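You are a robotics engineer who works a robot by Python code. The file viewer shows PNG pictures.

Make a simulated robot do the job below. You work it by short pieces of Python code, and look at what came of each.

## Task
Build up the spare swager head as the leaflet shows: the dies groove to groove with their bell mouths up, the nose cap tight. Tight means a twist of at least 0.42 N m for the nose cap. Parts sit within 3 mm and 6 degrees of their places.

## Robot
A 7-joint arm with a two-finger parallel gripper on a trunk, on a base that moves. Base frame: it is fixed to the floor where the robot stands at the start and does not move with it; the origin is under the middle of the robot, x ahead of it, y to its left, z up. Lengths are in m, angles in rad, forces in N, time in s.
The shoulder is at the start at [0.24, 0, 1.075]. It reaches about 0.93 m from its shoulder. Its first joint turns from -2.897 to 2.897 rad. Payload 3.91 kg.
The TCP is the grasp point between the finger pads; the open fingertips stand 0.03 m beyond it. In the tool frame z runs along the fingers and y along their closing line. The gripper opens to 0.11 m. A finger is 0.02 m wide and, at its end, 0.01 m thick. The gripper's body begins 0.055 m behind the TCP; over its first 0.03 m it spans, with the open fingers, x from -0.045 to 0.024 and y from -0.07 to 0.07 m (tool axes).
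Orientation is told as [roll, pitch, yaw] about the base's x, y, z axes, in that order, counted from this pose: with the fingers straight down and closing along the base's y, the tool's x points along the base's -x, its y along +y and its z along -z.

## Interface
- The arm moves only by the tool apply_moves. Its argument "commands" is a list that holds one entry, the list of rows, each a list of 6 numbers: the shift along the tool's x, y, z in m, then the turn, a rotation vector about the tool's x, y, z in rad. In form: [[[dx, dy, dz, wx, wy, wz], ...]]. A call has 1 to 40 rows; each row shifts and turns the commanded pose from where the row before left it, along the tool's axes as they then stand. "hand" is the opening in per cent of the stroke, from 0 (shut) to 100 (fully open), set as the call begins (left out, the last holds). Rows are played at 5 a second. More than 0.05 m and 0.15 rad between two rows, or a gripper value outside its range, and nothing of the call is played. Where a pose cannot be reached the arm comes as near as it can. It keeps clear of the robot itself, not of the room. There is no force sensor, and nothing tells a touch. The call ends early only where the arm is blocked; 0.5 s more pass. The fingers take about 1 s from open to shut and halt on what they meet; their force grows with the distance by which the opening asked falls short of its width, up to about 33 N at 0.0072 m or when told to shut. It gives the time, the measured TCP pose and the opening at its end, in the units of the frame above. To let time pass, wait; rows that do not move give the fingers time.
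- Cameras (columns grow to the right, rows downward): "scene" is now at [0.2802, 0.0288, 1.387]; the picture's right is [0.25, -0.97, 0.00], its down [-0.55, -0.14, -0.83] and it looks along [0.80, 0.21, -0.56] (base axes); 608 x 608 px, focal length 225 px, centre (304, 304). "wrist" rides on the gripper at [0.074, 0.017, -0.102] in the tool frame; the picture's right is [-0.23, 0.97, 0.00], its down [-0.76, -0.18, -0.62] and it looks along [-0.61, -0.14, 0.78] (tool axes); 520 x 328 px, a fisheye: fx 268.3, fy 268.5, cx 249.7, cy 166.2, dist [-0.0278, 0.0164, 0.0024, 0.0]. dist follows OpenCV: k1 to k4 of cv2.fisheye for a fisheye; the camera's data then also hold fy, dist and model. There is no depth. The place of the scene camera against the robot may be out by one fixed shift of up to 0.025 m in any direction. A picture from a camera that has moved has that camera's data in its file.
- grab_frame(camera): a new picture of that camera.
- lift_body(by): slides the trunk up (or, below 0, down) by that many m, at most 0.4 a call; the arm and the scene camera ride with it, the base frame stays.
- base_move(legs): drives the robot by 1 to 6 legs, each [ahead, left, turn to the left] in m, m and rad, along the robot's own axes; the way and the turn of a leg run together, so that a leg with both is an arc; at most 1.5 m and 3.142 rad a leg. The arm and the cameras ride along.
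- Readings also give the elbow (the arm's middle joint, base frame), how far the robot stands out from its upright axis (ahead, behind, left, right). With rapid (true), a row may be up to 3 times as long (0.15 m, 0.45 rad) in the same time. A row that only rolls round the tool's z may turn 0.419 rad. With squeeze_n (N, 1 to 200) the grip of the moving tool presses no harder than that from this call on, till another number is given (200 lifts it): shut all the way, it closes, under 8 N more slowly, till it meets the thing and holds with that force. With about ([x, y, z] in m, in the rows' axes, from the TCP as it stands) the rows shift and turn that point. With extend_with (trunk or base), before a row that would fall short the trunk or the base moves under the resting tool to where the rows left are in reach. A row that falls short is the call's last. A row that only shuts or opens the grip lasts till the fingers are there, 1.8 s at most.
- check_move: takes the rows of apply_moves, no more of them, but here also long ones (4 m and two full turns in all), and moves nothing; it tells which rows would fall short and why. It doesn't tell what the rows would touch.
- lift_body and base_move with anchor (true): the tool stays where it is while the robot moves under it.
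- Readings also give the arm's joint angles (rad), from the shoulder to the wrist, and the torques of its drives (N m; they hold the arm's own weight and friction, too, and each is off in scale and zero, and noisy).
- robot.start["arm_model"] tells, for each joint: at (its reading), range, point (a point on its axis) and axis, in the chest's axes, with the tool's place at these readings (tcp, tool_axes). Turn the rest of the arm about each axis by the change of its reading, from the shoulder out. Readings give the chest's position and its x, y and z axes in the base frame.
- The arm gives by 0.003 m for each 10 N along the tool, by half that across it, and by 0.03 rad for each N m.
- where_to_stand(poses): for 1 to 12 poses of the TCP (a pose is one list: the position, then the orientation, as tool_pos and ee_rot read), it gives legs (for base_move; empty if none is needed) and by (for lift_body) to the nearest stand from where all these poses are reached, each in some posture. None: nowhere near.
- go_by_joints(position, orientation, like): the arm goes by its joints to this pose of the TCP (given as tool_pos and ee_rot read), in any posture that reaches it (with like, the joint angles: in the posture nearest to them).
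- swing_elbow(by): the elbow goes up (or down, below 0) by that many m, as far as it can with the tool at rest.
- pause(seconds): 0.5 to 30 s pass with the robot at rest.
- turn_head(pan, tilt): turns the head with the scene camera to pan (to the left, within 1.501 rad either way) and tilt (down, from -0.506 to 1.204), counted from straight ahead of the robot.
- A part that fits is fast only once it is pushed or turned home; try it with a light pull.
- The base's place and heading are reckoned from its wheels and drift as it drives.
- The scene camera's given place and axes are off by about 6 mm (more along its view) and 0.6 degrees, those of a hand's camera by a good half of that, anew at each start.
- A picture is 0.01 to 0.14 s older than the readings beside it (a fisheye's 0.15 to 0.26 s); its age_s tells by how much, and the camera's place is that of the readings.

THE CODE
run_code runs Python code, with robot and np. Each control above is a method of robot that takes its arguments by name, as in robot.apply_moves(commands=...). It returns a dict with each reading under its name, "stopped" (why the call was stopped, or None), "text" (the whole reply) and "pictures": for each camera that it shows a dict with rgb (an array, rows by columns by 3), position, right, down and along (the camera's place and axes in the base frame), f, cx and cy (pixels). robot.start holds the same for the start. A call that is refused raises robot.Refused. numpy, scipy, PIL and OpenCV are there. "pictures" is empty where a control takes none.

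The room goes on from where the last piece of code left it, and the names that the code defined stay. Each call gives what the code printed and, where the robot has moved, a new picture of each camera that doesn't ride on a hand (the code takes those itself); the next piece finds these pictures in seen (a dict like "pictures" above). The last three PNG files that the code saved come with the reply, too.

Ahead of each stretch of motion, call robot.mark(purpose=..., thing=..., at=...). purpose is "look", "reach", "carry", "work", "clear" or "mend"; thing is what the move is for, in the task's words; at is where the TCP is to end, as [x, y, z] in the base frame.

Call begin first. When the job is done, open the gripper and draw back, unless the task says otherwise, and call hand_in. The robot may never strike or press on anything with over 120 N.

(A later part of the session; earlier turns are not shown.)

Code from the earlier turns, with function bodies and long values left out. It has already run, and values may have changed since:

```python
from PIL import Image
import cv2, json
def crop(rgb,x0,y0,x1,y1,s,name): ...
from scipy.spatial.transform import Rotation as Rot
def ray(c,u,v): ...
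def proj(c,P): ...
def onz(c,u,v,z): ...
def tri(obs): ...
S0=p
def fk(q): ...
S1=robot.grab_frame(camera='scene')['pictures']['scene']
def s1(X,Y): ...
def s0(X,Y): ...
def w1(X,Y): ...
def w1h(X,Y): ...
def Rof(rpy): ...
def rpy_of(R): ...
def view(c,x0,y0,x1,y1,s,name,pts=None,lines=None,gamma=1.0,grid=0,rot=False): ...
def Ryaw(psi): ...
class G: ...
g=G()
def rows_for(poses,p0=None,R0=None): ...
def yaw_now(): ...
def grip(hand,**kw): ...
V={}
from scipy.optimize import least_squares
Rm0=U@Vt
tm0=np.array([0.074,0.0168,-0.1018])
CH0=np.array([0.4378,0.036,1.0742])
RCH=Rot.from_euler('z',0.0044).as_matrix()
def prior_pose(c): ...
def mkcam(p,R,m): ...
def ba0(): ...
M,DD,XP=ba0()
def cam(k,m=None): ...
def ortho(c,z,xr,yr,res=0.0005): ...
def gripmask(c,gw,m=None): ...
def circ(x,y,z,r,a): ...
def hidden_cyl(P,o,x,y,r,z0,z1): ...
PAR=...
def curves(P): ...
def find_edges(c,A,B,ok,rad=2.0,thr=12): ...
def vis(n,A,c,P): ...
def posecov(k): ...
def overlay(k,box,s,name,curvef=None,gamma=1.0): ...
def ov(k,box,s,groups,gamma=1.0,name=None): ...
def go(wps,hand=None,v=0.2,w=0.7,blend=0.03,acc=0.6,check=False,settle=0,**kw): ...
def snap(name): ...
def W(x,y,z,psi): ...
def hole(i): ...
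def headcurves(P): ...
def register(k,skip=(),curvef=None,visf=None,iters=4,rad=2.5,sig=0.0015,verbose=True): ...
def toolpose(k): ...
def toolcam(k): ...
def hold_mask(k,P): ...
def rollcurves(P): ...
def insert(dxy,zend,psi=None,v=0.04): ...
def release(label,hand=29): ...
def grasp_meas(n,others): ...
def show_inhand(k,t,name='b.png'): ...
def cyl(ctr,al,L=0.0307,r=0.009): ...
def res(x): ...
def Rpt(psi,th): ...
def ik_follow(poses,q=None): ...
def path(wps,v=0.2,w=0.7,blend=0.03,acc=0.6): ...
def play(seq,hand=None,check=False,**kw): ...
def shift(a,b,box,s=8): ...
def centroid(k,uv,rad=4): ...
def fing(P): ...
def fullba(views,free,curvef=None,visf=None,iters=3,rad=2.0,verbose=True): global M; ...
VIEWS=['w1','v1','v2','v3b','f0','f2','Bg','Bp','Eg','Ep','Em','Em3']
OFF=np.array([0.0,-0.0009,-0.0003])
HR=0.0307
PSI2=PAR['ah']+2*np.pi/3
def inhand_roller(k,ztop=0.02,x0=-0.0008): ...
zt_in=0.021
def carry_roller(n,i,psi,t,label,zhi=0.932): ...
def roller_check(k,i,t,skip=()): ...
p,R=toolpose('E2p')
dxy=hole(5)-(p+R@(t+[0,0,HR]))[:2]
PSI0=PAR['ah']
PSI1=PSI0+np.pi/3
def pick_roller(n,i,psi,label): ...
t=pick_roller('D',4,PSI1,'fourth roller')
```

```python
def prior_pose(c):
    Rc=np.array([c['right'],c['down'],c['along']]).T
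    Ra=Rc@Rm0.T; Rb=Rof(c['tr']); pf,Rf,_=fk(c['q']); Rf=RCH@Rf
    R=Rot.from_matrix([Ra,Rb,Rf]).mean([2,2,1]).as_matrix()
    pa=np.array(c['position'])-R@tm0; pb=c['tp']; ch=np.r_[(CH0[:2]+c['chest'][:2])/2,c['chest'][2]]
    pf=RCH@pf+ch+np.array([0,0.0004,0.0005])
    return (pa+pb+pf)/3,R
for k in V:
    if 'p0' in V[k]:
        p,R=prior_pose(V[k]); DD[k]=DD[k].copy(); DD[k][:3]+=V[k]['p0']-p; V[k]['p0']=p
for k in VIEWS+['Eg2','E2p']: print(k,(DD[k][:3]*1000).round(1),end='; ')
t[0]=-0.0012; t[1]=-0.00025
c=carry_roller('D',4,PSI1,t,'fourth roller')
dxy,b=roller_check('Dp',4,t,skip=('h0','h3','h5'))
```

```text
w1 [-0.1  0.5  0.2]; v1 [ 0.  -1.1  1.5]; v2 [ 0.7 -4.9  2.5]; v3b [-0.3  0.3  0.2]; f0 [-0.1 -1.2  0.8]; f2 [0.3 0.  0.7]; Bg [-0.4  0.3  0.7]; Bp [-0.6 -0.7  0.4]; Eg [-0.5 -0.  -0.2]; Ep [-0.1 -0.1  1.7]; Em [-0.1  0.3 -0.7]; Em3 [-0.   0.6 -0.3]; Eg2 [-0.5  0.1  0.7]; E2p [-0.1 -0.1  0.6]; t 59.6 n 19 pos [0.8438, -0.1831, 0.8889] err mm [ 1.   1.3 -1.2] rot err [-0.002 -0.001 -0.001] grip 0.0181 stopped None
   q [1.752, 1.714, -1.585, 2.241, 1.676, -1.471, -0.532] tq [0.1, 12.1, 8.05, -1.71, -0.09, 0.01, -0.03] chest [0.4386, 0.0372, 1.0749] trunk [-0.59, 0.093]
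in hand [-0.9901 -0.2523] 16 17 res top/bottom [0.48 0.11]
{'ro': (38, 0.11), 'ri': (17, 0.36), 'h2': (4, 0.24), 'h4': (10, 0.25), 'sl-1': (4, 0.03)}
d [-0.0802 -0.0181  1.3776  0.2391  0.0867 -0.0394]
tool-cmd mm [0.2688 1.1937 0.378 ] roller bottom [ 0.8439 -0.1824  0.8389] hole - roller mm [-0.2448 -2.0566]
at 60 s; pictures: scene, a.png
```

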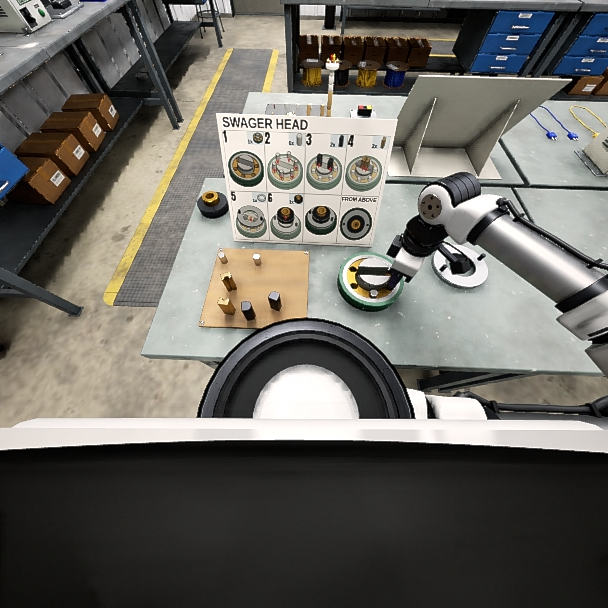

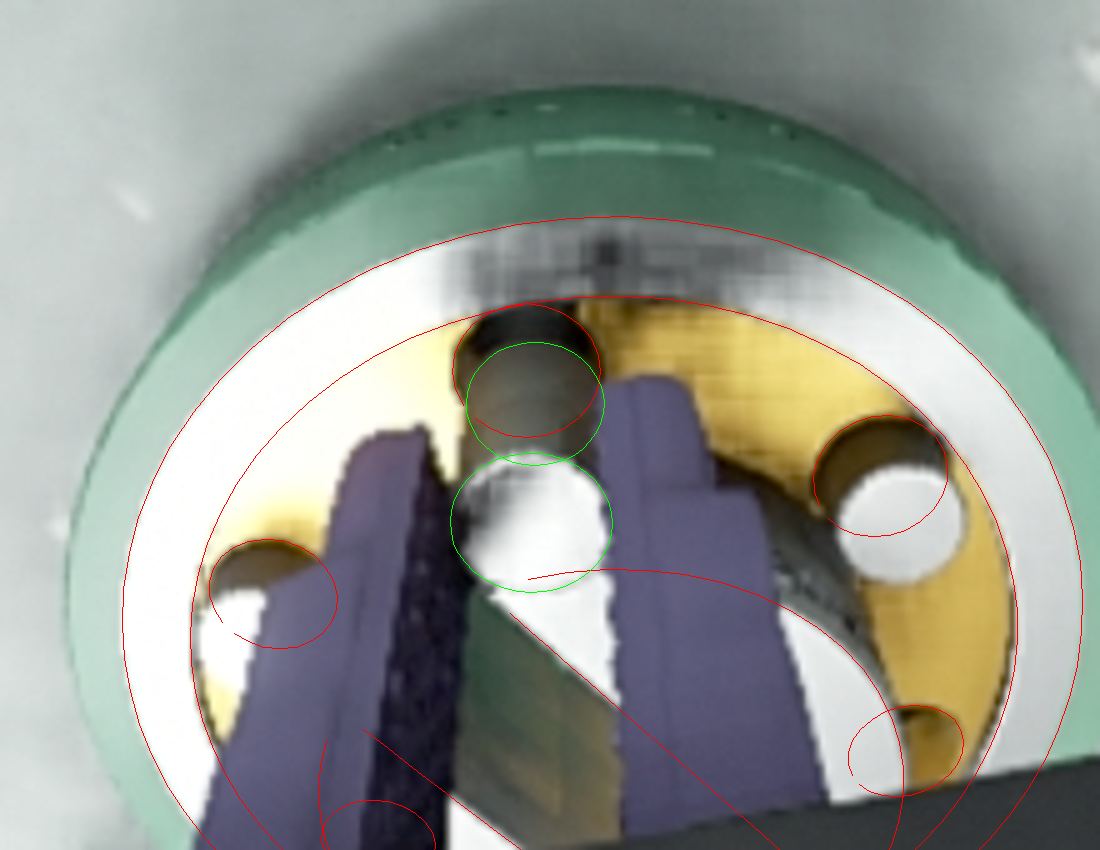

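```python
q=g.p+np.r_[dxy,-0.004]
r=play([np.r_[q,g.psi]]*3)
c=snap('Dp2'); DD['Dp2']=DD['Dp'].copy(); dxy,b=roller_check('Dp2',4,t,skip=('h0','h3','h5'))
```

```text
t 60.3 n 3 pos [0.8427, -0.1865, 0.8851] err mm [ 0.2  0.  -1. ] rot err [-0.002 -0.001 -0.001] grip 0.0181 stopped None
   q [1.754, 1.709, -1.592, 2.236, 1.667, -1.47, -0.538] tq [-0.37, 12.84, 8.66, -0.82, -0.05, -0.06, 0.02] chest [0.4386, 0.0373, 1.0749] trunk [-0.59, 0.093]
in hand [-2.0278 -0.2699] 20 18 res top/bottom [0.09 0.82]
{'ro': (36, 0.16), 'ri': (16, 0.25)}
d [ 0.1489 -0.2623 -0.3194  0.118   0.0848 -0.0208]
tool-cmd mm [ 0.3762  0.3492 -0.3145] roller bottom [ 0.8438 -0.1853  0.8342] hole - roller mm [-0.16    0.8145]
at 60 s; pictures: scene, a.png
```

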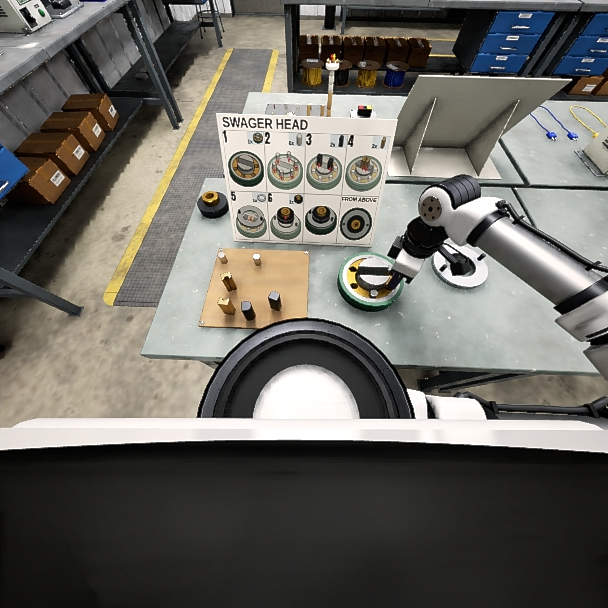

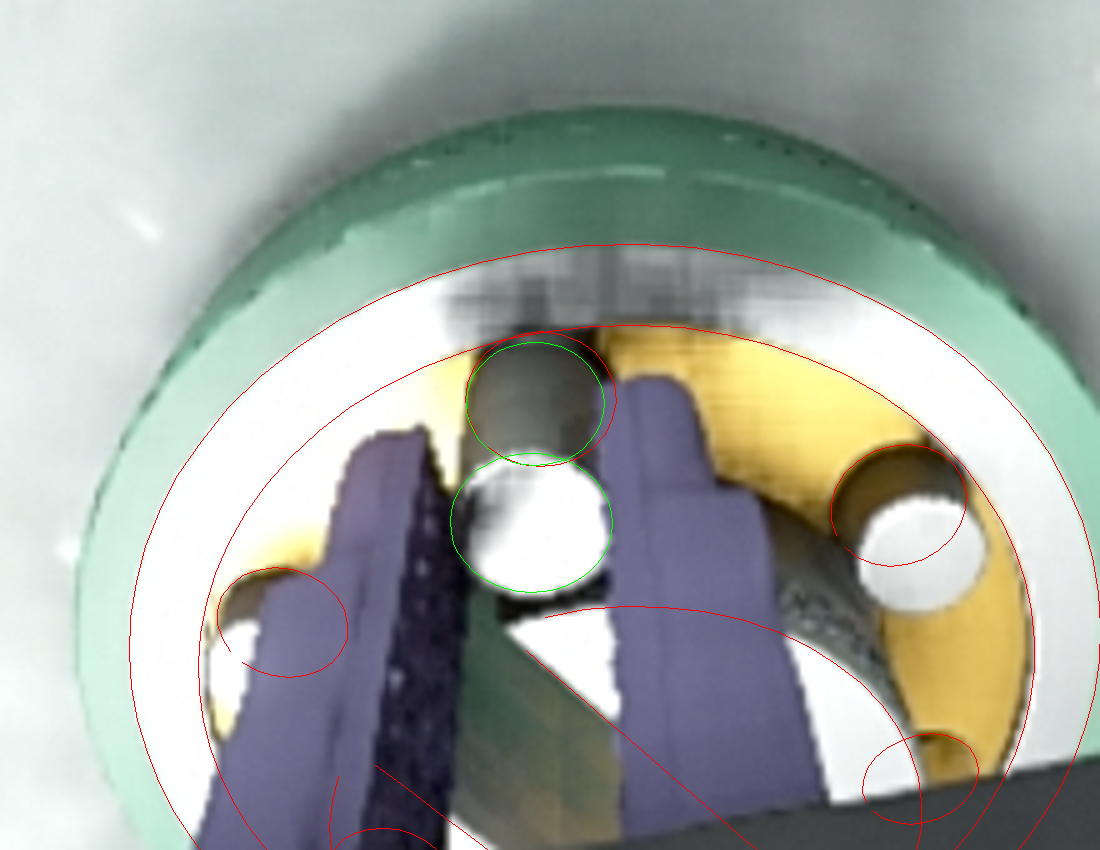

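```python
r=insert(dxy*0.8,0.8682,v=0.03)
c=snap('Di'); show_inhand('Di',t)
```

```text
t 61.4 n 4 pos [0.8427, -0.1863, 0.8689] err mm [ 0.3 -0.4  0.7] rot err [ 0.002 -0.    -0.001] grip 0.0181 stopped None
   q [1.752, 1.682, -1.632, 2.239, 1.623, -1.452, -0.534] tq [0.26, 13.22, 8.03, -2.13, -0.45, -0.34, -0.01] chest [0.4385, 0.0374, 1.0749] trunk [-0.59, 0.093]
at 61 s; pictures: scene, b.png
```

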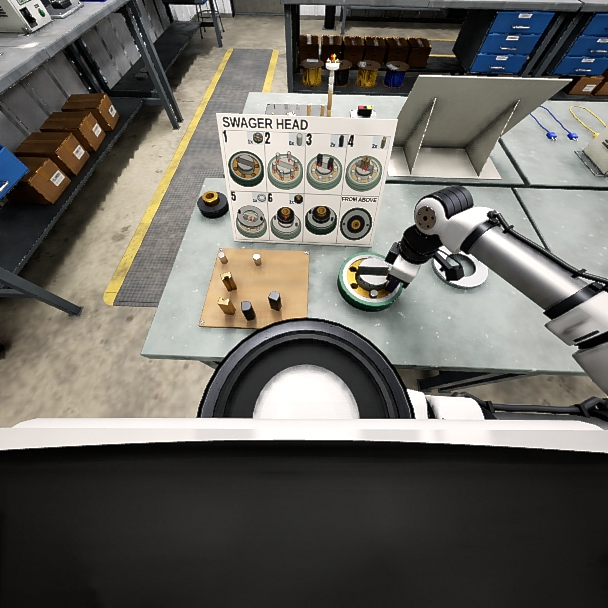

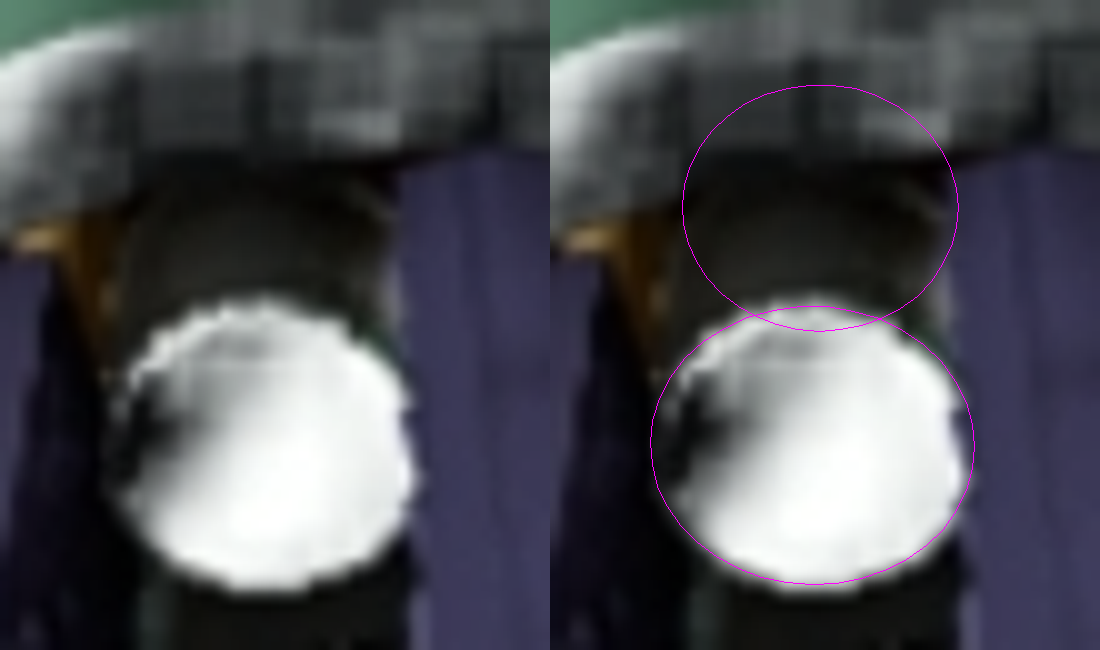

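```python
release('fourth roller'); snap('Dr')
t=pick_roller('C',1,PSI1,'fifth roller')
def carry_roller(n,i,psi,t,label,zhi=0.930):
    h=hole(i)-(Ryaw(psi)@t)[:2]; zp=PAR['zr']+0.001+t[2]+HR
    robot.mark(purpose="carry",thing=label,at=[float(h[0]),float(h[1]),0.868])
    go([(g.p[0],g.p[1],zhi,g.psi),W(*h,zhi,psi),W(*h,zp,psi)],blend=0.014,settle=2)
    return snap(n+'p')
if 0.017<g.last['grip_width']<0.019 and abs(t[0])<0.003:
    t[1]=-0.00025
    c=carry_roller('C',1,PSI1,t,'fifth roller')
    dxy,b=roller_check('Cp',1,t,skip=('h0','h3','h5','h4'))
```

```text
t 62.2 n 1 pos [0.8438, -0.1872, 0.8681] err mm [ 1.4 -1.3 -0.1] rot err [ 0.002 -0.    -0.001] grip 0.0321 stopped None
   q [1.754, 1.682, -1.632, 2.236, 1.625, -1.452, -0.538] tq [-0.8, 13.19, 7.84, -0.45, -0.06, -0.06, 0.03] chest [0.4386, 0.0372, 1.0749] trunk [-0.59, 0.093]
t 66.0 n 17 pos [0.9336, 0.1704, 0.8593] err mm [ 1.3 -0.1 -0.7] rot err [ 0.002 -0.    -0.001] grip 0.0321 stopped None
   q [0.719, 1.745, -1.702, 2.105, 1.658, -1.367, 0.353] tq [-0.24, 12.95, 8.13, -0.92, -0.13, -0.01, 0.19] chest [0.4386, 0.0373, 1.0745] trunk [-0.59, 0.093]
t 67.3 n 1 pos [0.9335, 0.1704, 0.8593] err mm [ 1.2 -0.1 -0.7] rot err [ 0.004 -0.001 -0.001] grip 0.0179 stopped None
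   q [0.719, 1.745, -1.702, 2.105, 1.656, -1.367, 0.353] tq [0.42, 13.3, 8.59, -0.92, -0.03, -0.04, 0.04] chest [0.4386, 0.0373, 1.0745] trunk [-0.59, 0.093]
grasp est [0.9342 0.1709 0.8593] [ 1.856   0.3259 -0.651 ] 0.02032449285254956
in hand [-0.1779 -2.8112] 8 14 res top/bottom [ 0.12 -0.02]
t 70.8 n 17 pos [0.8999, -0.0949, 0.8872] err mm [ 1.  -1.3 -1.3] rot err [ 0.004 -0.001 -0.001] grip 0.0174 stopped None
   q [1.461, 1.712, -1.593, 2.211, 1.674, -1.466, -0.271] tq [-0.54, 12.72, 8.63, -1.44, 0.01, -0.1, 0.11] chest [0.4391, 0.0356, 1.076] trunk [-0.59, 0.093]
in hand [ 1.3044 -0.1994] 20 12 res top/bottom [0.05 0.11]
{'ro': (30, 0.26), 'h2': (14, 0.23), 'sp': (16, 0.24), 'sl-1': (12, 0.61), 'sl1': (18, 0.12)}
d [-0.4774  0.0468  0.7279  0.1749  0.4635 -0.4604]
tool-cmd mm [ 0.8676 -1.1638 -0.1643] roller bottom [ 0.9    -0.0946  0.8373] hole - roller mm [-0.8672  0.0739]
at 71 s; pictures: scene, b.png, a.png
```

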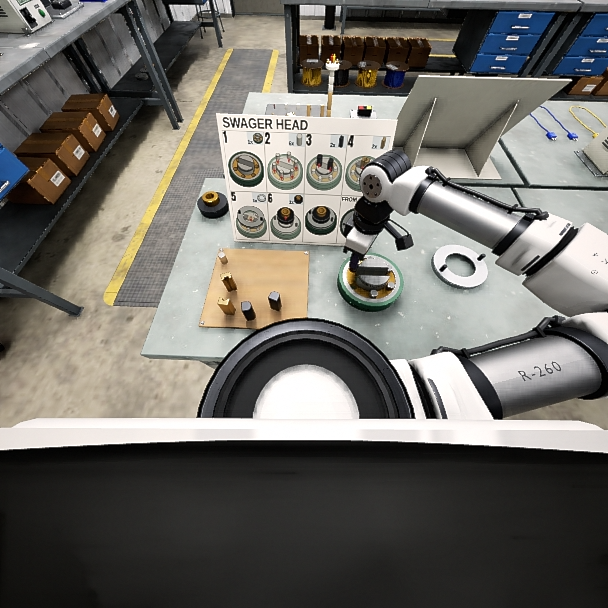

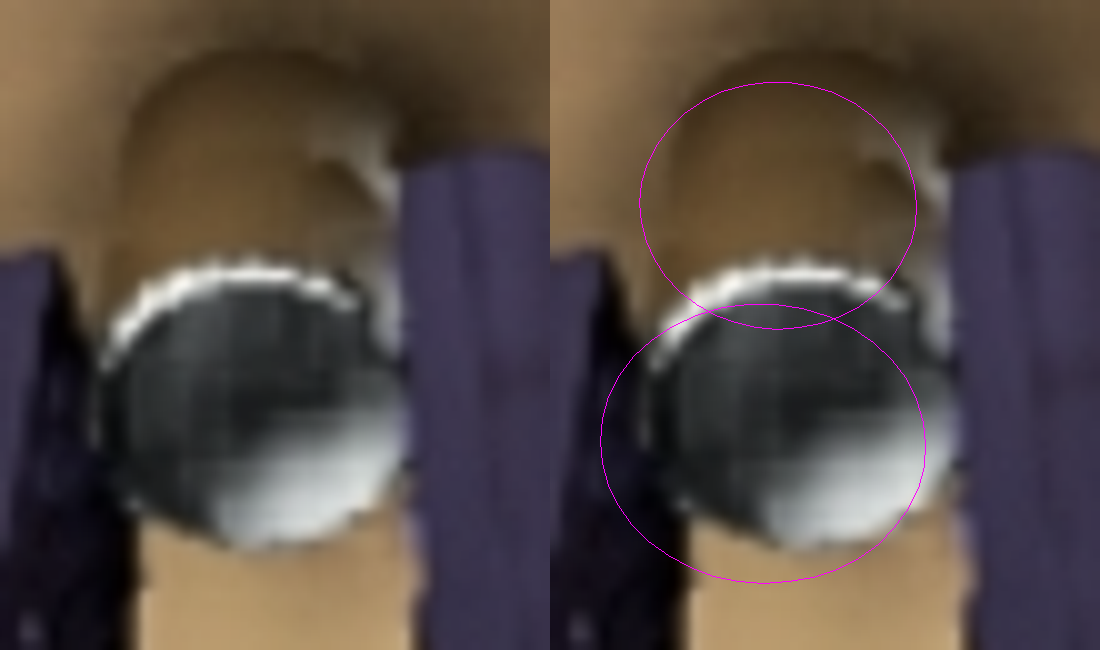

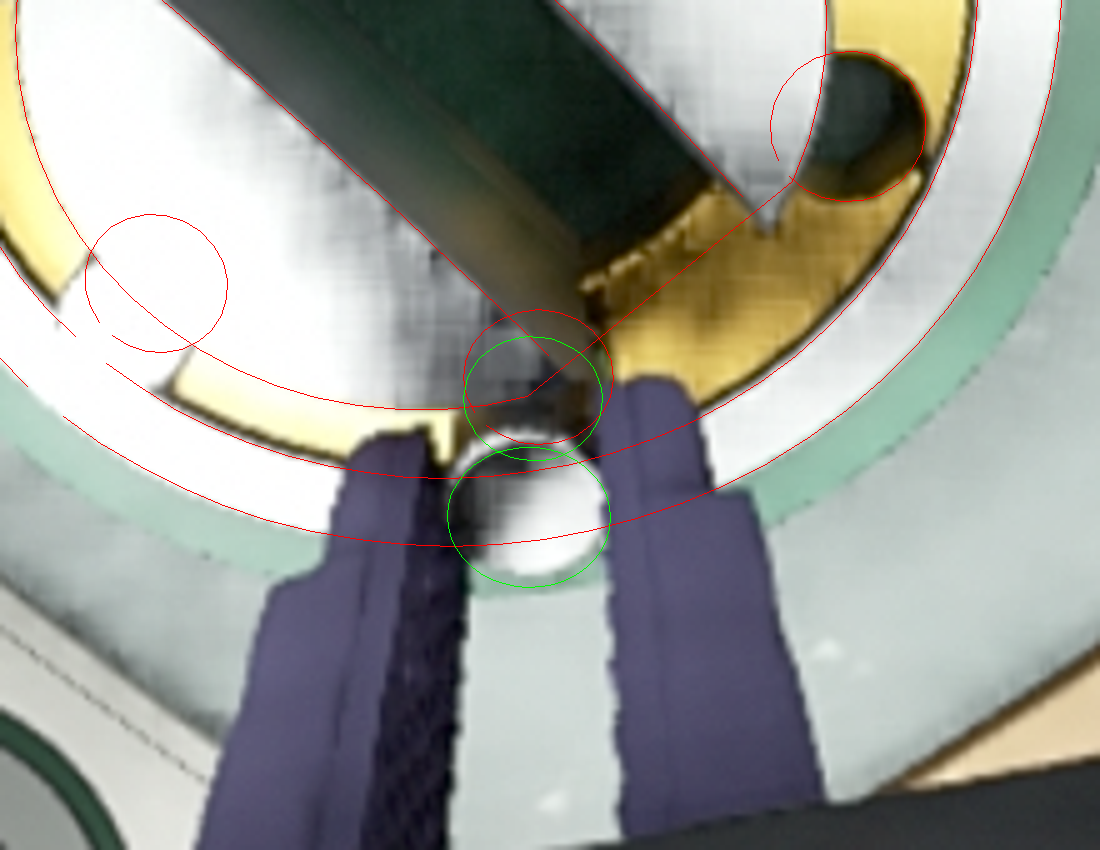

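```python
t=inhand_roller('Cg',t[2],0.0018); t2=inhand_roller('Cp',t[2],0.0018); t=np.array([(t[0]+t2[0])/2,-0.00025,t[2]]); show_inhand('Cg',t); show_inhand('Cp',t,'w.png')
dxy,b=roller_check('Cp',1,t,skip=('h0','h3','h5','h4'))
```

```text
in hand [ 1.7432 -0.439 ] 20 20 res top/bottom [0.44 0.39]
in hand [ 1.3043 -0.2001] 20 12 res top/bottom [0.05 0.11]
in hand [ 1.3043 -0.2001] 20 12 res top/bottom [0.05 0.11]
{'ro': (30, 0.26), 'h2': (14, 0.23), 'sp': (16, 0.24), 'sl-1': (12, 0.61), 'sl1': (18, 0.12)}
d [-0.4774  0.0468  0.7278  0.1749  0.4635 -0.4604]
tool-cmd mm [ 0.8676 -1.1638 -0.1643] roller bottom [ 0.8991 -0.096   0.8373] hole - roller mm [0.0277 1.5212]
at 71 s; pictures: b.png, w.png, a.png
```

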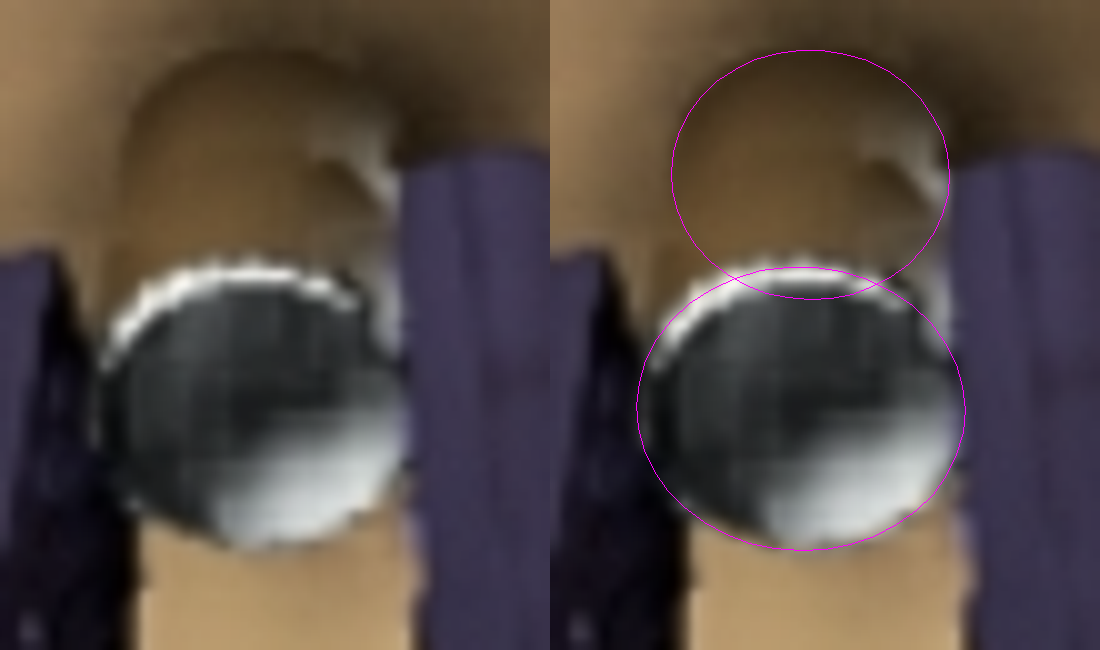

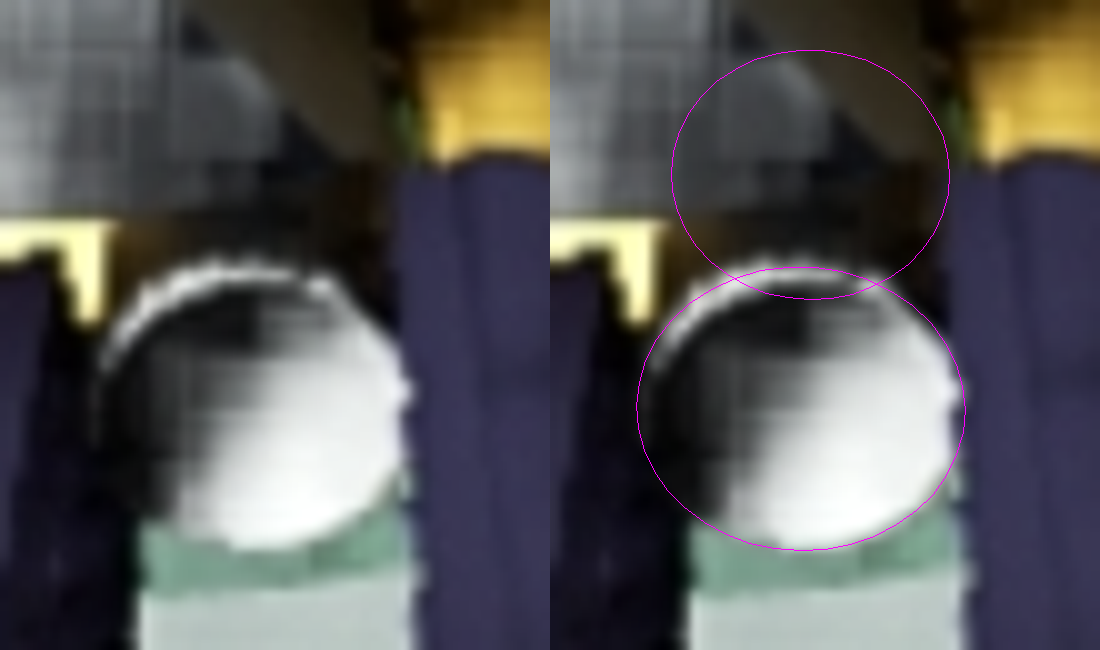

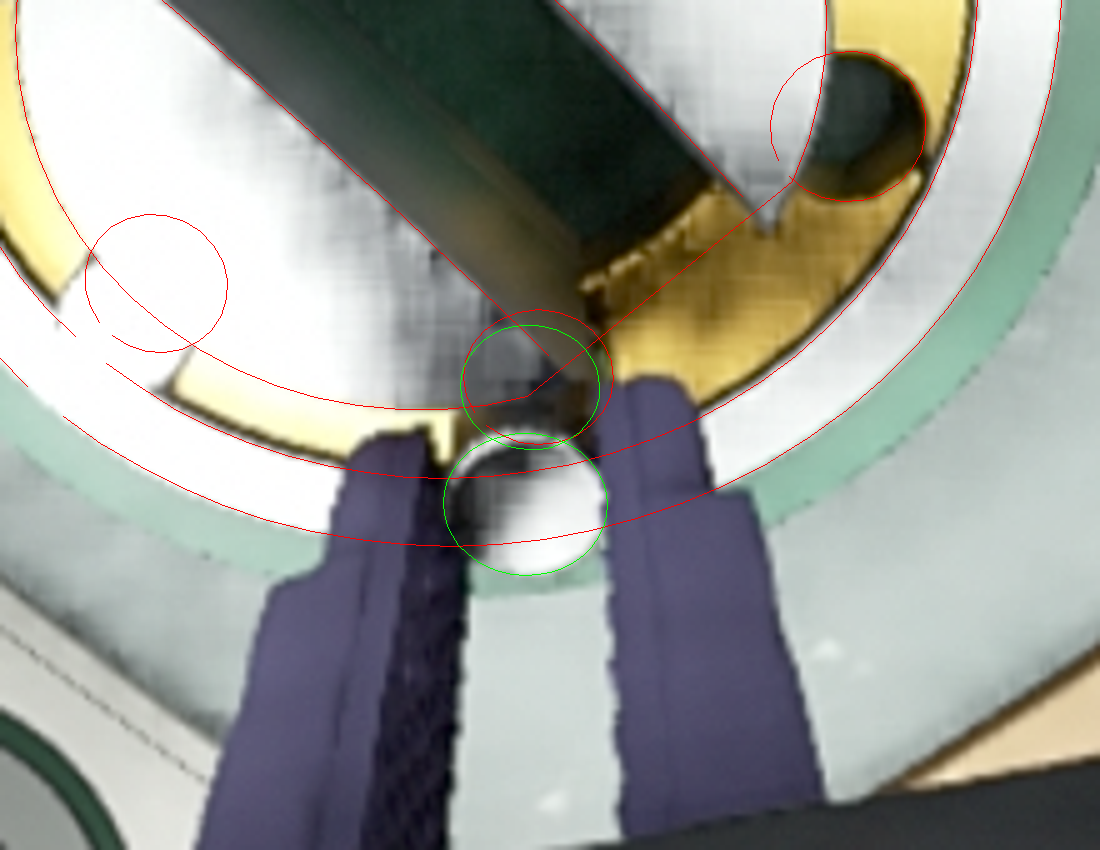

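```python
r=insert(dxy*0.85,0.8682,v=0.03)
c=snap('Ci'); show_inhand('Ci',t)
```

```text
t 72.1 n 5 pos [0.8999, -0.0927, 0.867] err mm [ 1.  -0.4 -1.2] rot err [ 0.001 -0.002 -0.001] grip 0.0174 stopped None
   q [1.454, 1.684, -1.641, 2.218, 1.62, -1.447, -0.255] tq [-0.69, 12.24, 8.14, 0.0, 0.03, -0.03, 0.01] chest [0.439, 0.0355, 1.076] trunk [-0.59, 0.093]
at 72 s; pictures: scene, b.png
```

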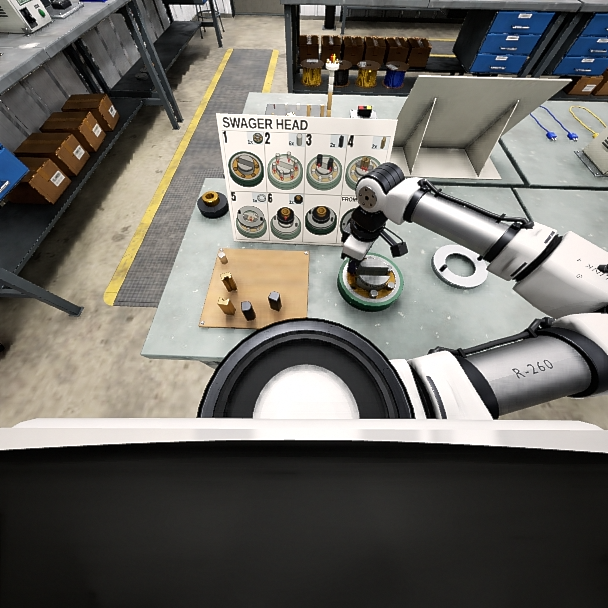

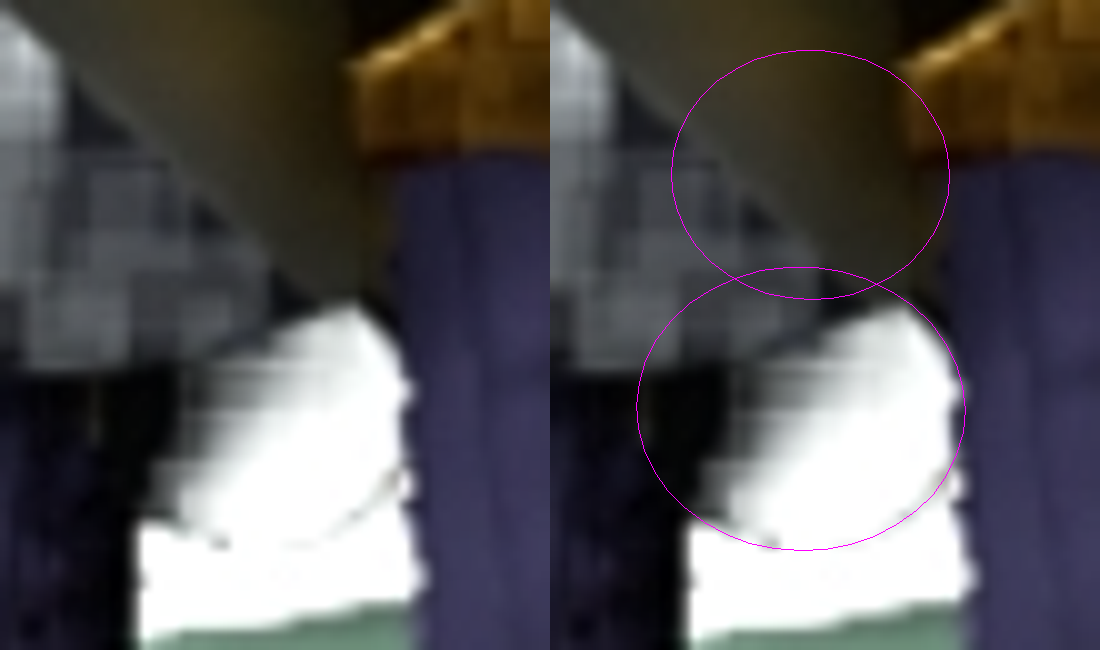

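```python
release('fifth roller'); snap('Cr')
view(V['Cg'],0,0,520,328,2,'w.png',gamma=0.8); view(V['Dg'],0,0,520,328,2,'a.png',gamma=0.8)
# scene camera: fit its pose to known points, then read the backers' and dies' tops
kn=[((PAR[n+'x'],PAR[n+'y'],PAR['zt']),s1(*q)[1:]) for n,q in dict(A=(189,117),B=(268,177),C=(398,127),D=(514,101),E=(608,115),F=(577,282)).items()]
kn+=[((*hole(i),PAR['zc']),s1(*q)[1:]) for i,q in {3:(1096,360),2:(982,305),1:(979,203),4:(1197,313)}.items()]+[(XP['sTL'],s1(182,90)[1:]),(XP['sTR'],s1(696,106)[1:])]
def scam(x,S=S1):
    c=dict(S); Rr=Rot.from_rotvec(x[3:]).as_matrix(); c['position']=S['position']+x[:3]
    for k in('right','down','along'): c[k]=Rr@S[k]
    return c
s=least_squares(lambda x:np.r_[np.ravel([proj(scam(x),np.array(P))-q for P,q in kn])/0.3,x[:3]/0.015,x[3:]/0.01],np.zeros(6),x_scale=1e-3); XS=s.x; print(XS,np.abs(s.fun[:-6]).max()*0.3)
SC=scam(XS)
im=ortho(SC,0.864,(0.74,0.90),(0.07,0.27),0.0002); Image.fromarray(im).save('b.png')
```

```text
t 72.9 n 1 pos [0.8999, -0.0927, 0.867] err mm [ 1.  -0.4 -1.2] rot err [ 0.001 -0.002 -0.001] grip 0.0317 stopped None
   q [1.454, 1.684, -1.641, 2.218, 1.62, -1.447, -0.255] tq [0.15, 12.33, 8.28, -0.59, -0.04, -0.07, 0.0] chest [0.439, 0.0356, 1.076] trunk [-0.59, 0.093]
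[-0.0065  0.0056 -0.006  -0.0126  0.0043  0.0018] 0.6617544348183912
at 73 s; pictures: scene, w.png, a.png, b.png
```

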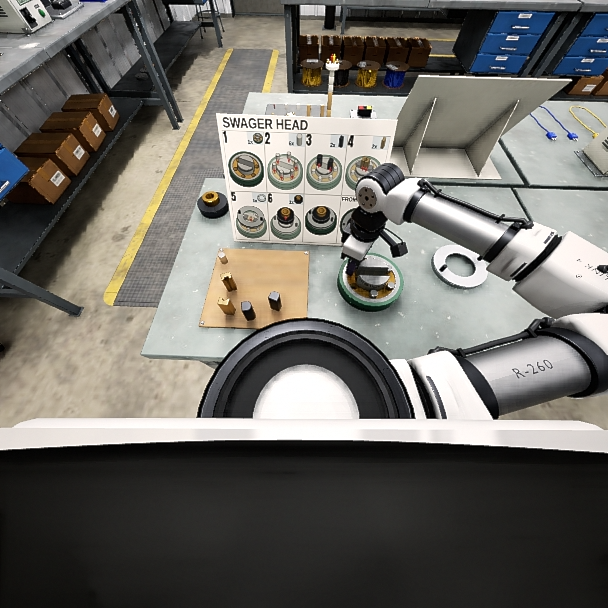

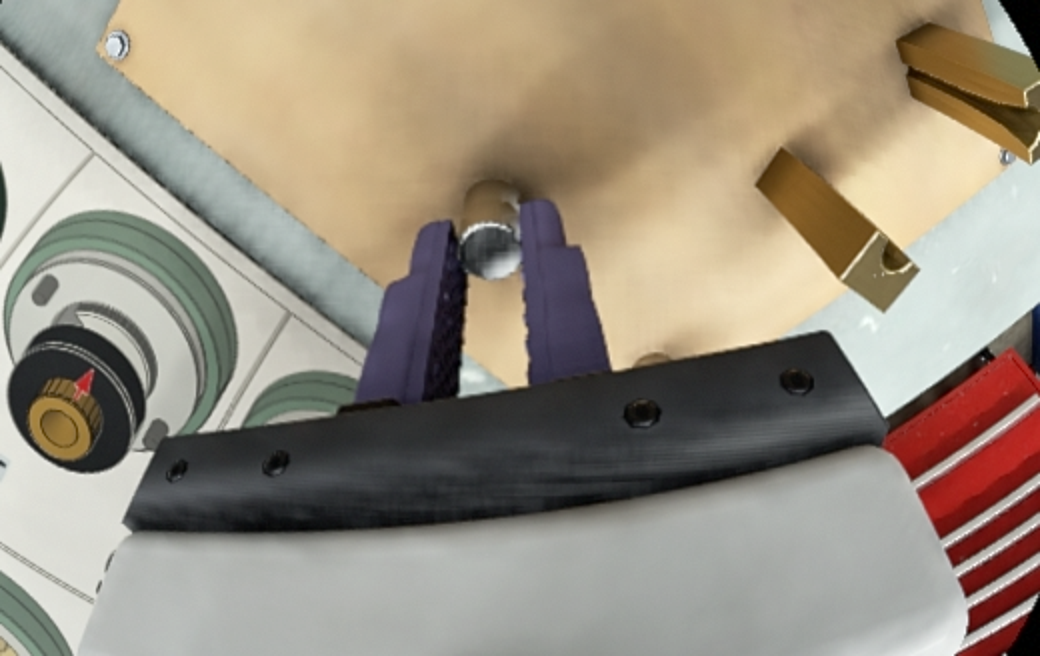

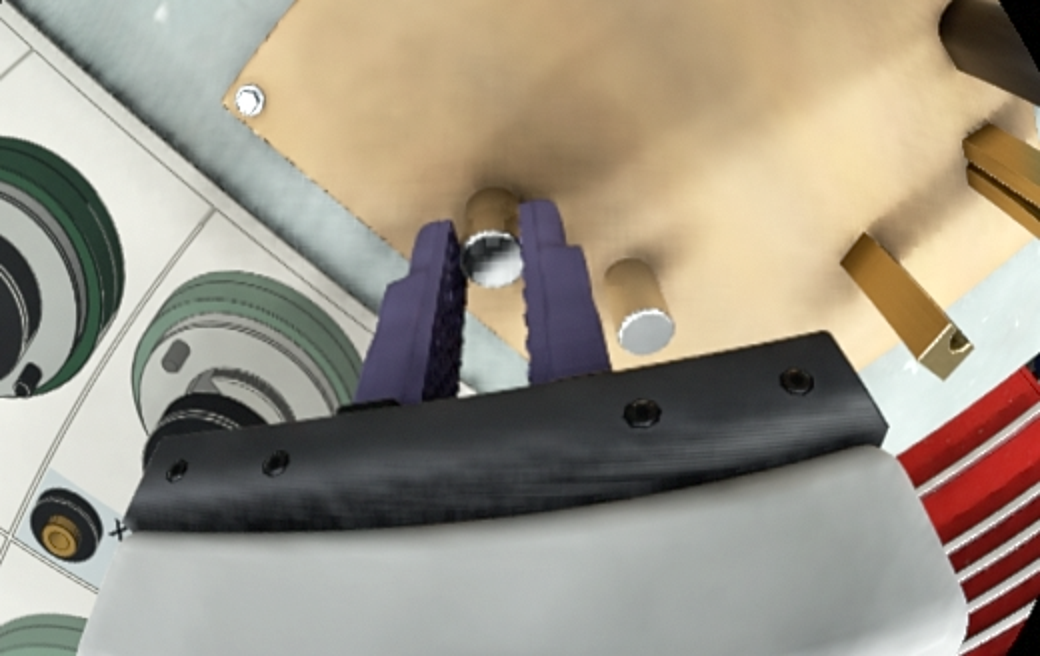

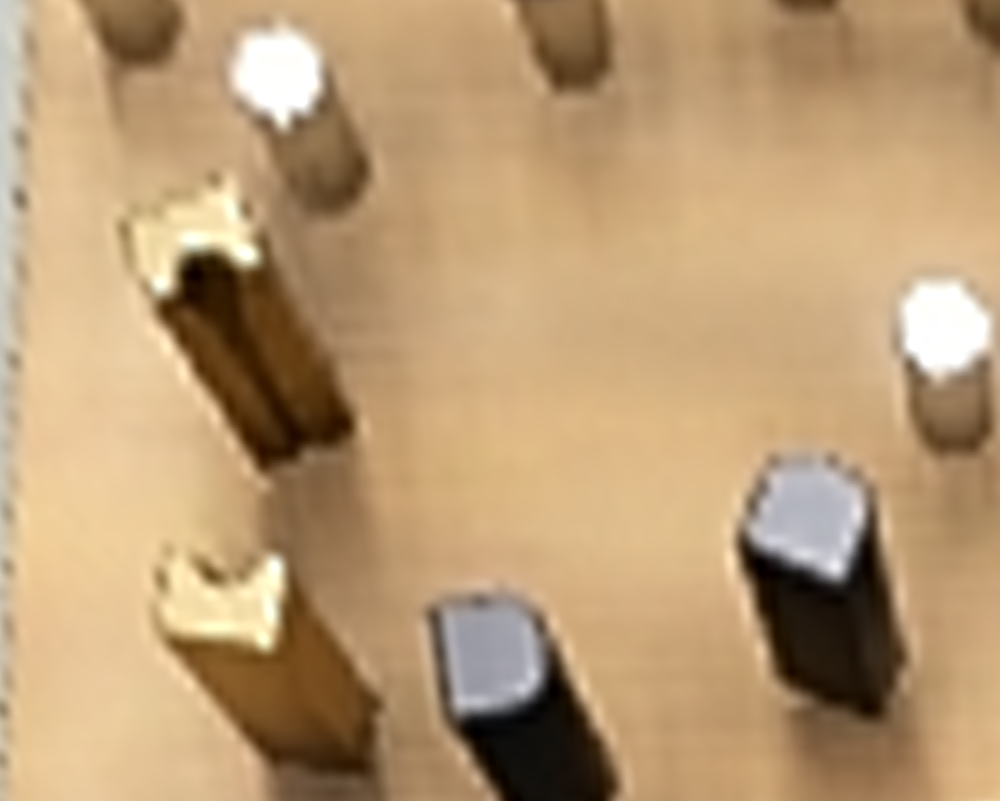

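```python
SC0=scam(XS,S0)
LTL=tri([(SC,210+42/7,108+32/7),(SC0,290+142/8,230+88/8)])[0]; LTR=tri([(SC,210+1315/7,108+76/7),(SC0,290+1008/8,230+185/8)])[0]
LBR=tri([(cam('Eg2'),271/2,46/2),(cam('Bp'),484/2,341/2),(cam('w1'),314,134)])[0]; LBL=tri([(cam('v2'),970/2,294/2),(SC,210+168/7,108+937/7)])[0]
print(LTL,LTR,LBR,LBL)
def leafimg(c,u0,u1,v0,v1,n=420):
    U,Vv=np.meshgrid(np.linspace(u0,u1,n),np.linspace(v0,v1,n)); U=U[...,None]; Vv=Vv[...,None]
    P=(LTL*(1-U)+LTR*U)*(1-Vv)+(LBL*(1-U)+LBR*U)*Vv; uv=proj(c,P)-0.5
    return cv2.remap(c['rgb'],uv[...,0].astype(np.float32),uv[...,1].astype(np.float32),cv2.INTER_CUBIC)
P3=(LTL*0.38+LTR*0.62)*0.65+(LBL*0.38+LBR*0.62)*0.35; P4=(LTL*0.14+LTR*0.86)*0.65+(LBL*0.14+LBR*0.86)*0.35
good=[]
for k in V:
    if 'p0' not in V[k]: continue
    mk=gripmask(None,V[k]['gw'])
    for nm,P in(('3',P3),('4',P4)):
        u=proj(cam(k),P)
        if 0<u[0]<520 and 0<u[1]<328 and not mk[int(u[1]),int(u[0])]: good.append((k,nm)); print(k,nm,u)
ims=[leafimg(cam(k),*((0.48,0.76) if nm=='3' else (0.72,1.0)),0.12,0.56) for k,nm in good[:5]]+[leafimg(SC,0.48,0.76,0.12,0.56)]
while len(ims)<6: ims.append(ims[-1]*0)
Image.fromarray(np.vstack([np.hstack(ims[:3]),np.hstack(ims[3:6])])).save('a.png')
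```

```text
[1.2087 0.2593 1.0468] [ 1.1402 -0.1683  1.0684] [ 1.0025 -0.1668  0.8035] [1.0181 0.2518 0.8024]
at 73 s; pictures: a.png
```

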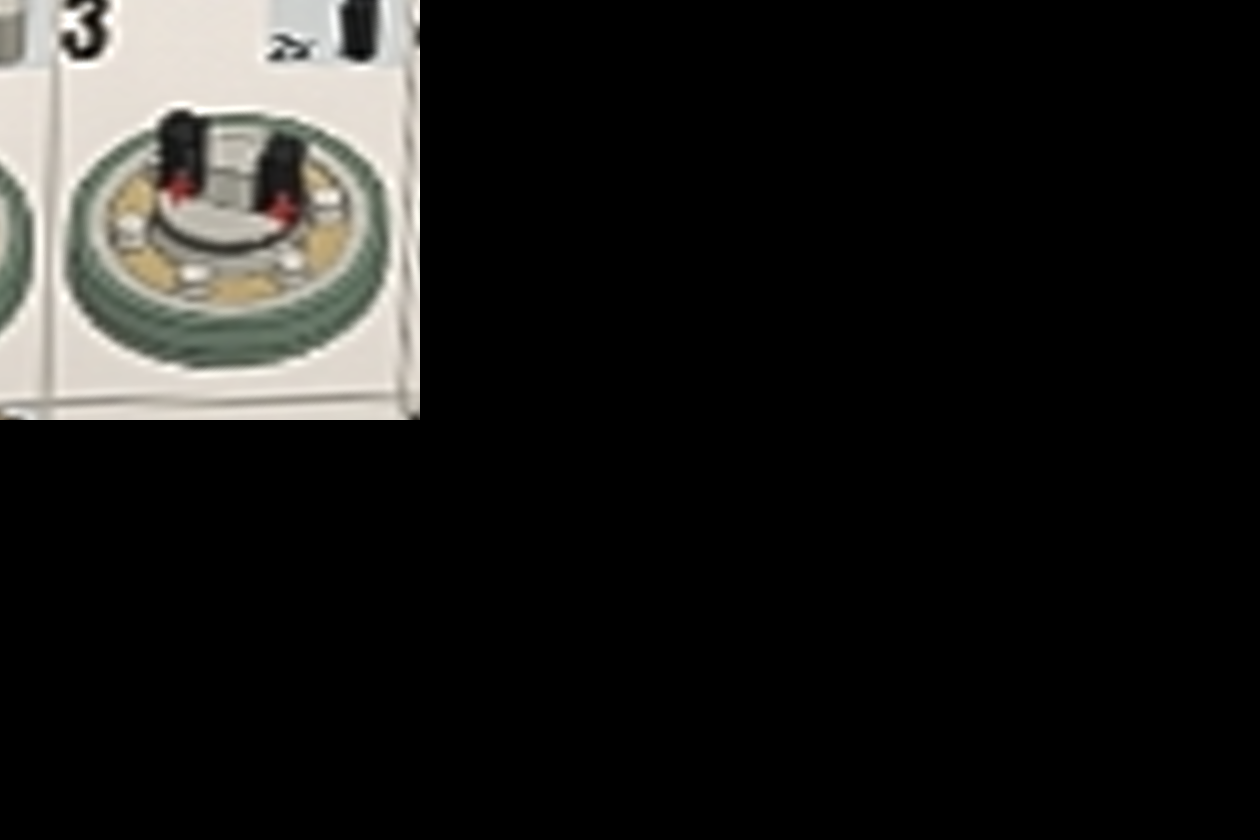

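```python
mk=gripmask(None,0.032)
def LP(U,Vv): return (LTL*(1-U)+LTR*U)*(1-Vv)+(LBL*(1-U)+LBR*U)*Vv
PB=[LP(0.585,0.255),LP(0.68,0.28),LP(0.585,0.33),LP(0.68,0.35)]; print(PB)
for z in(0.93,0.96,0.99,1.02):
    out=[]
    for y in(-0.09,-0.03,0.03,0.09,0.15,0.21,0.26):
        ps=[]
        for psd in range(-90,121,6):
            c=mkcam(np.array([0.90+0.1*(y+0.09),y,z]),Ryaw(np.radians(psd)),M); u=proj(c,np.array(PB))
            if all(4<q[0]<516 and 4<q[1]<324 and not mk[int(q[1]),int(q[0])] and np.hypot(q[0]-250,q[1]-166)<285 for q in u): ps.append(psd)
        out.append((y,ps))
    print(z,out)
```

```text
[array([1.1279, 0.0086, 0.9941]), array([ 1.1188, -0.0318,  0.9892]), array([1.1159, 0.0084, 0.9748]), array([ 1.108 , -0.0319,  0.9711])]
0.93 [(-0.09, []), (-0.03, []), (0.03, []), (0.09, []), (0.15, []), (0.21, []), (0.26, [])]
0.96 [(-0.09, [96]), (-0.03, [84]), (0.03, []), (0.09, []), (0.15, [36]), (0.21, [24]), (0.26, [])]
0.99 [(-0.09, [-42, 96, 102]), (-0.03, [-60, 84, 90]), (0.03, [-78, -72, 72]), (0.09, [-90, 54]), (0.15, [36]), (0.21, [24]), (0.26, [18])]
1.02 [(-0.09, [-48, -42, 96, 102, 108]), (-0.03, [-66, -60, 84, 90, 96]), (0.03, [-84, -78, 72, 78]), (0.09, [-90, 54, 60]), (0.15, [36, 42]), (0.21, [24, 30]), (0.26, [18])]
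at 73 s; pictures: none, as the robot has not moved
```

```python
CAP=tri([(SC,188+308/14,180+222/14),(SC0,250+192/5,260+118/5),(cam('v3b'),928/2-1,481/2)]); print(CAP)
def chk(wps):
    poses=[(np.array(q[:3]),Rpt(q[3],q[4] if len(q)>4 else 0)) for q in wps]
    return robot.check_move(commands=[rows_for(poses)])['text'], ik_follow(poses)[-1].round(2)
up=(g.p[0],g.p[1],0.93,g.psi)
print('bk2',*chk([up,(0.797,0.108,0.93,1.17),(0.797,0.108,0.875,1.17)]))
print('bk1',*chk([up,(0.769,0.172,0.93,0.16),(0.769,0.172,0.875,0.16)]))
print('die2',*chk([up,(0.78,0.226,0.93,-0.14),(0.78,0.226,0.88,-0.14)]))
print('cap',*chk([up,(1.0,0.34,0.95,0.5),(*CAP[0][:2],0.95,0.5),(*CAP[0][:2],0.86,0.5)]))
print('place178',*chk([up,(0.871,-0.11,0.95,2.0),(0.871,-0.11,0.88,3.11)]))
```

```text
(array([1.1541, 0.3354, 0.8518]), [array([-0.7,  0.6]), array([0.1, 0.2]), array([-0.7,  1.6])])
bk2 would fall short: row 3 (row 3: joint 4 at its end (1 is at the shoulder); short by 0.028 m and 0.0 rad; the last pose is in reach with the trunk moved by -0.05 m; with extend_with the robot looks for a place from which the rows are in reach) [ 1.02  1.81 -1.62  2.58  1.66 -1.35  0.37]
bk1 would fall short: row 3 (row 3: joint 4 at its end (1 is at the shoulder); short by 0.028 m and 0.0 rad; the last pose is in reach with the trunk moved by -0.05 m; with extend_with the robot looks for a place from which the rows are in reach) [ 0.75  1.94 -1.66  2.58  1.7  -1.21  1.63]
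die2 every row is in reach [ 0.55  1.97 -1.68  2.46  1.75 -1.2   1.99]
cap every row is in reach [-0.03  1.64 -1.76  0.85  1.75 -1.48  0.37]
place178 every row is in reach [ 1.56  1.52 -1.52  2.28  1.57 -1.64 -2.38]
at 73 s; pictures: scene
```

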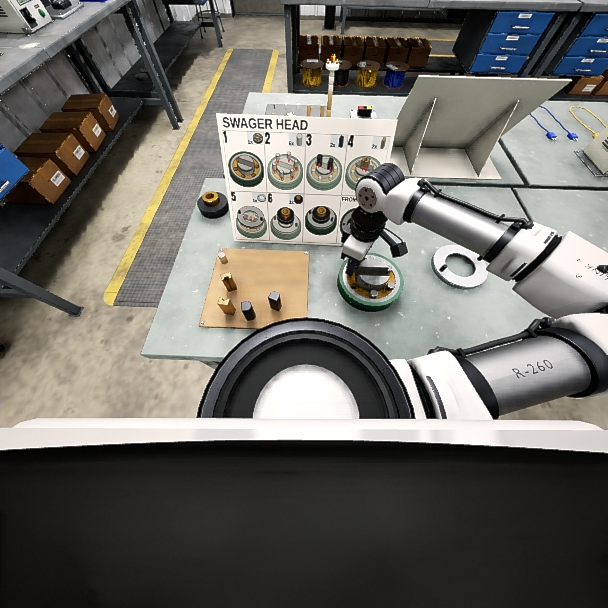

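```python
robot.mark(purpose="reach",thing="sixth roller",at=[float(PAR['Ax']),float(PAR['Ay']),0.86])
r=go([(g.p[0],g.p[1],0.93,g.psi),(0.918,0.09,0.998,0.97)],blend=0.03,settle=2)
c=snap('L1'); view(c,0,0,520,328,2,'w.png',gamma=0.8)
Image.fromarray(leafimg(cam('L1'),0.48,0.80,0.10,0.56,900)).save('a.png')
```

```text
t 75.6 n 12 pos [0.9196, 0.0902, 0.9965] err mm [ 1.6  0.2 -1.5] rot err [-0.001 -0.001  0.003] grip 0.0317 stopped None
   q [0.997, 1.866, -1.363, 2.15, 1.927, -1.576, 0.218] tq [-0.43, 11.82, 7.84, -2.64, 0.01, -0.02, 0.11] chest [0.4382, 0.0357, 1.0752] trunk [-0.59, 0.093]
at 76 s; pictures: scene, w.png, a.png
```

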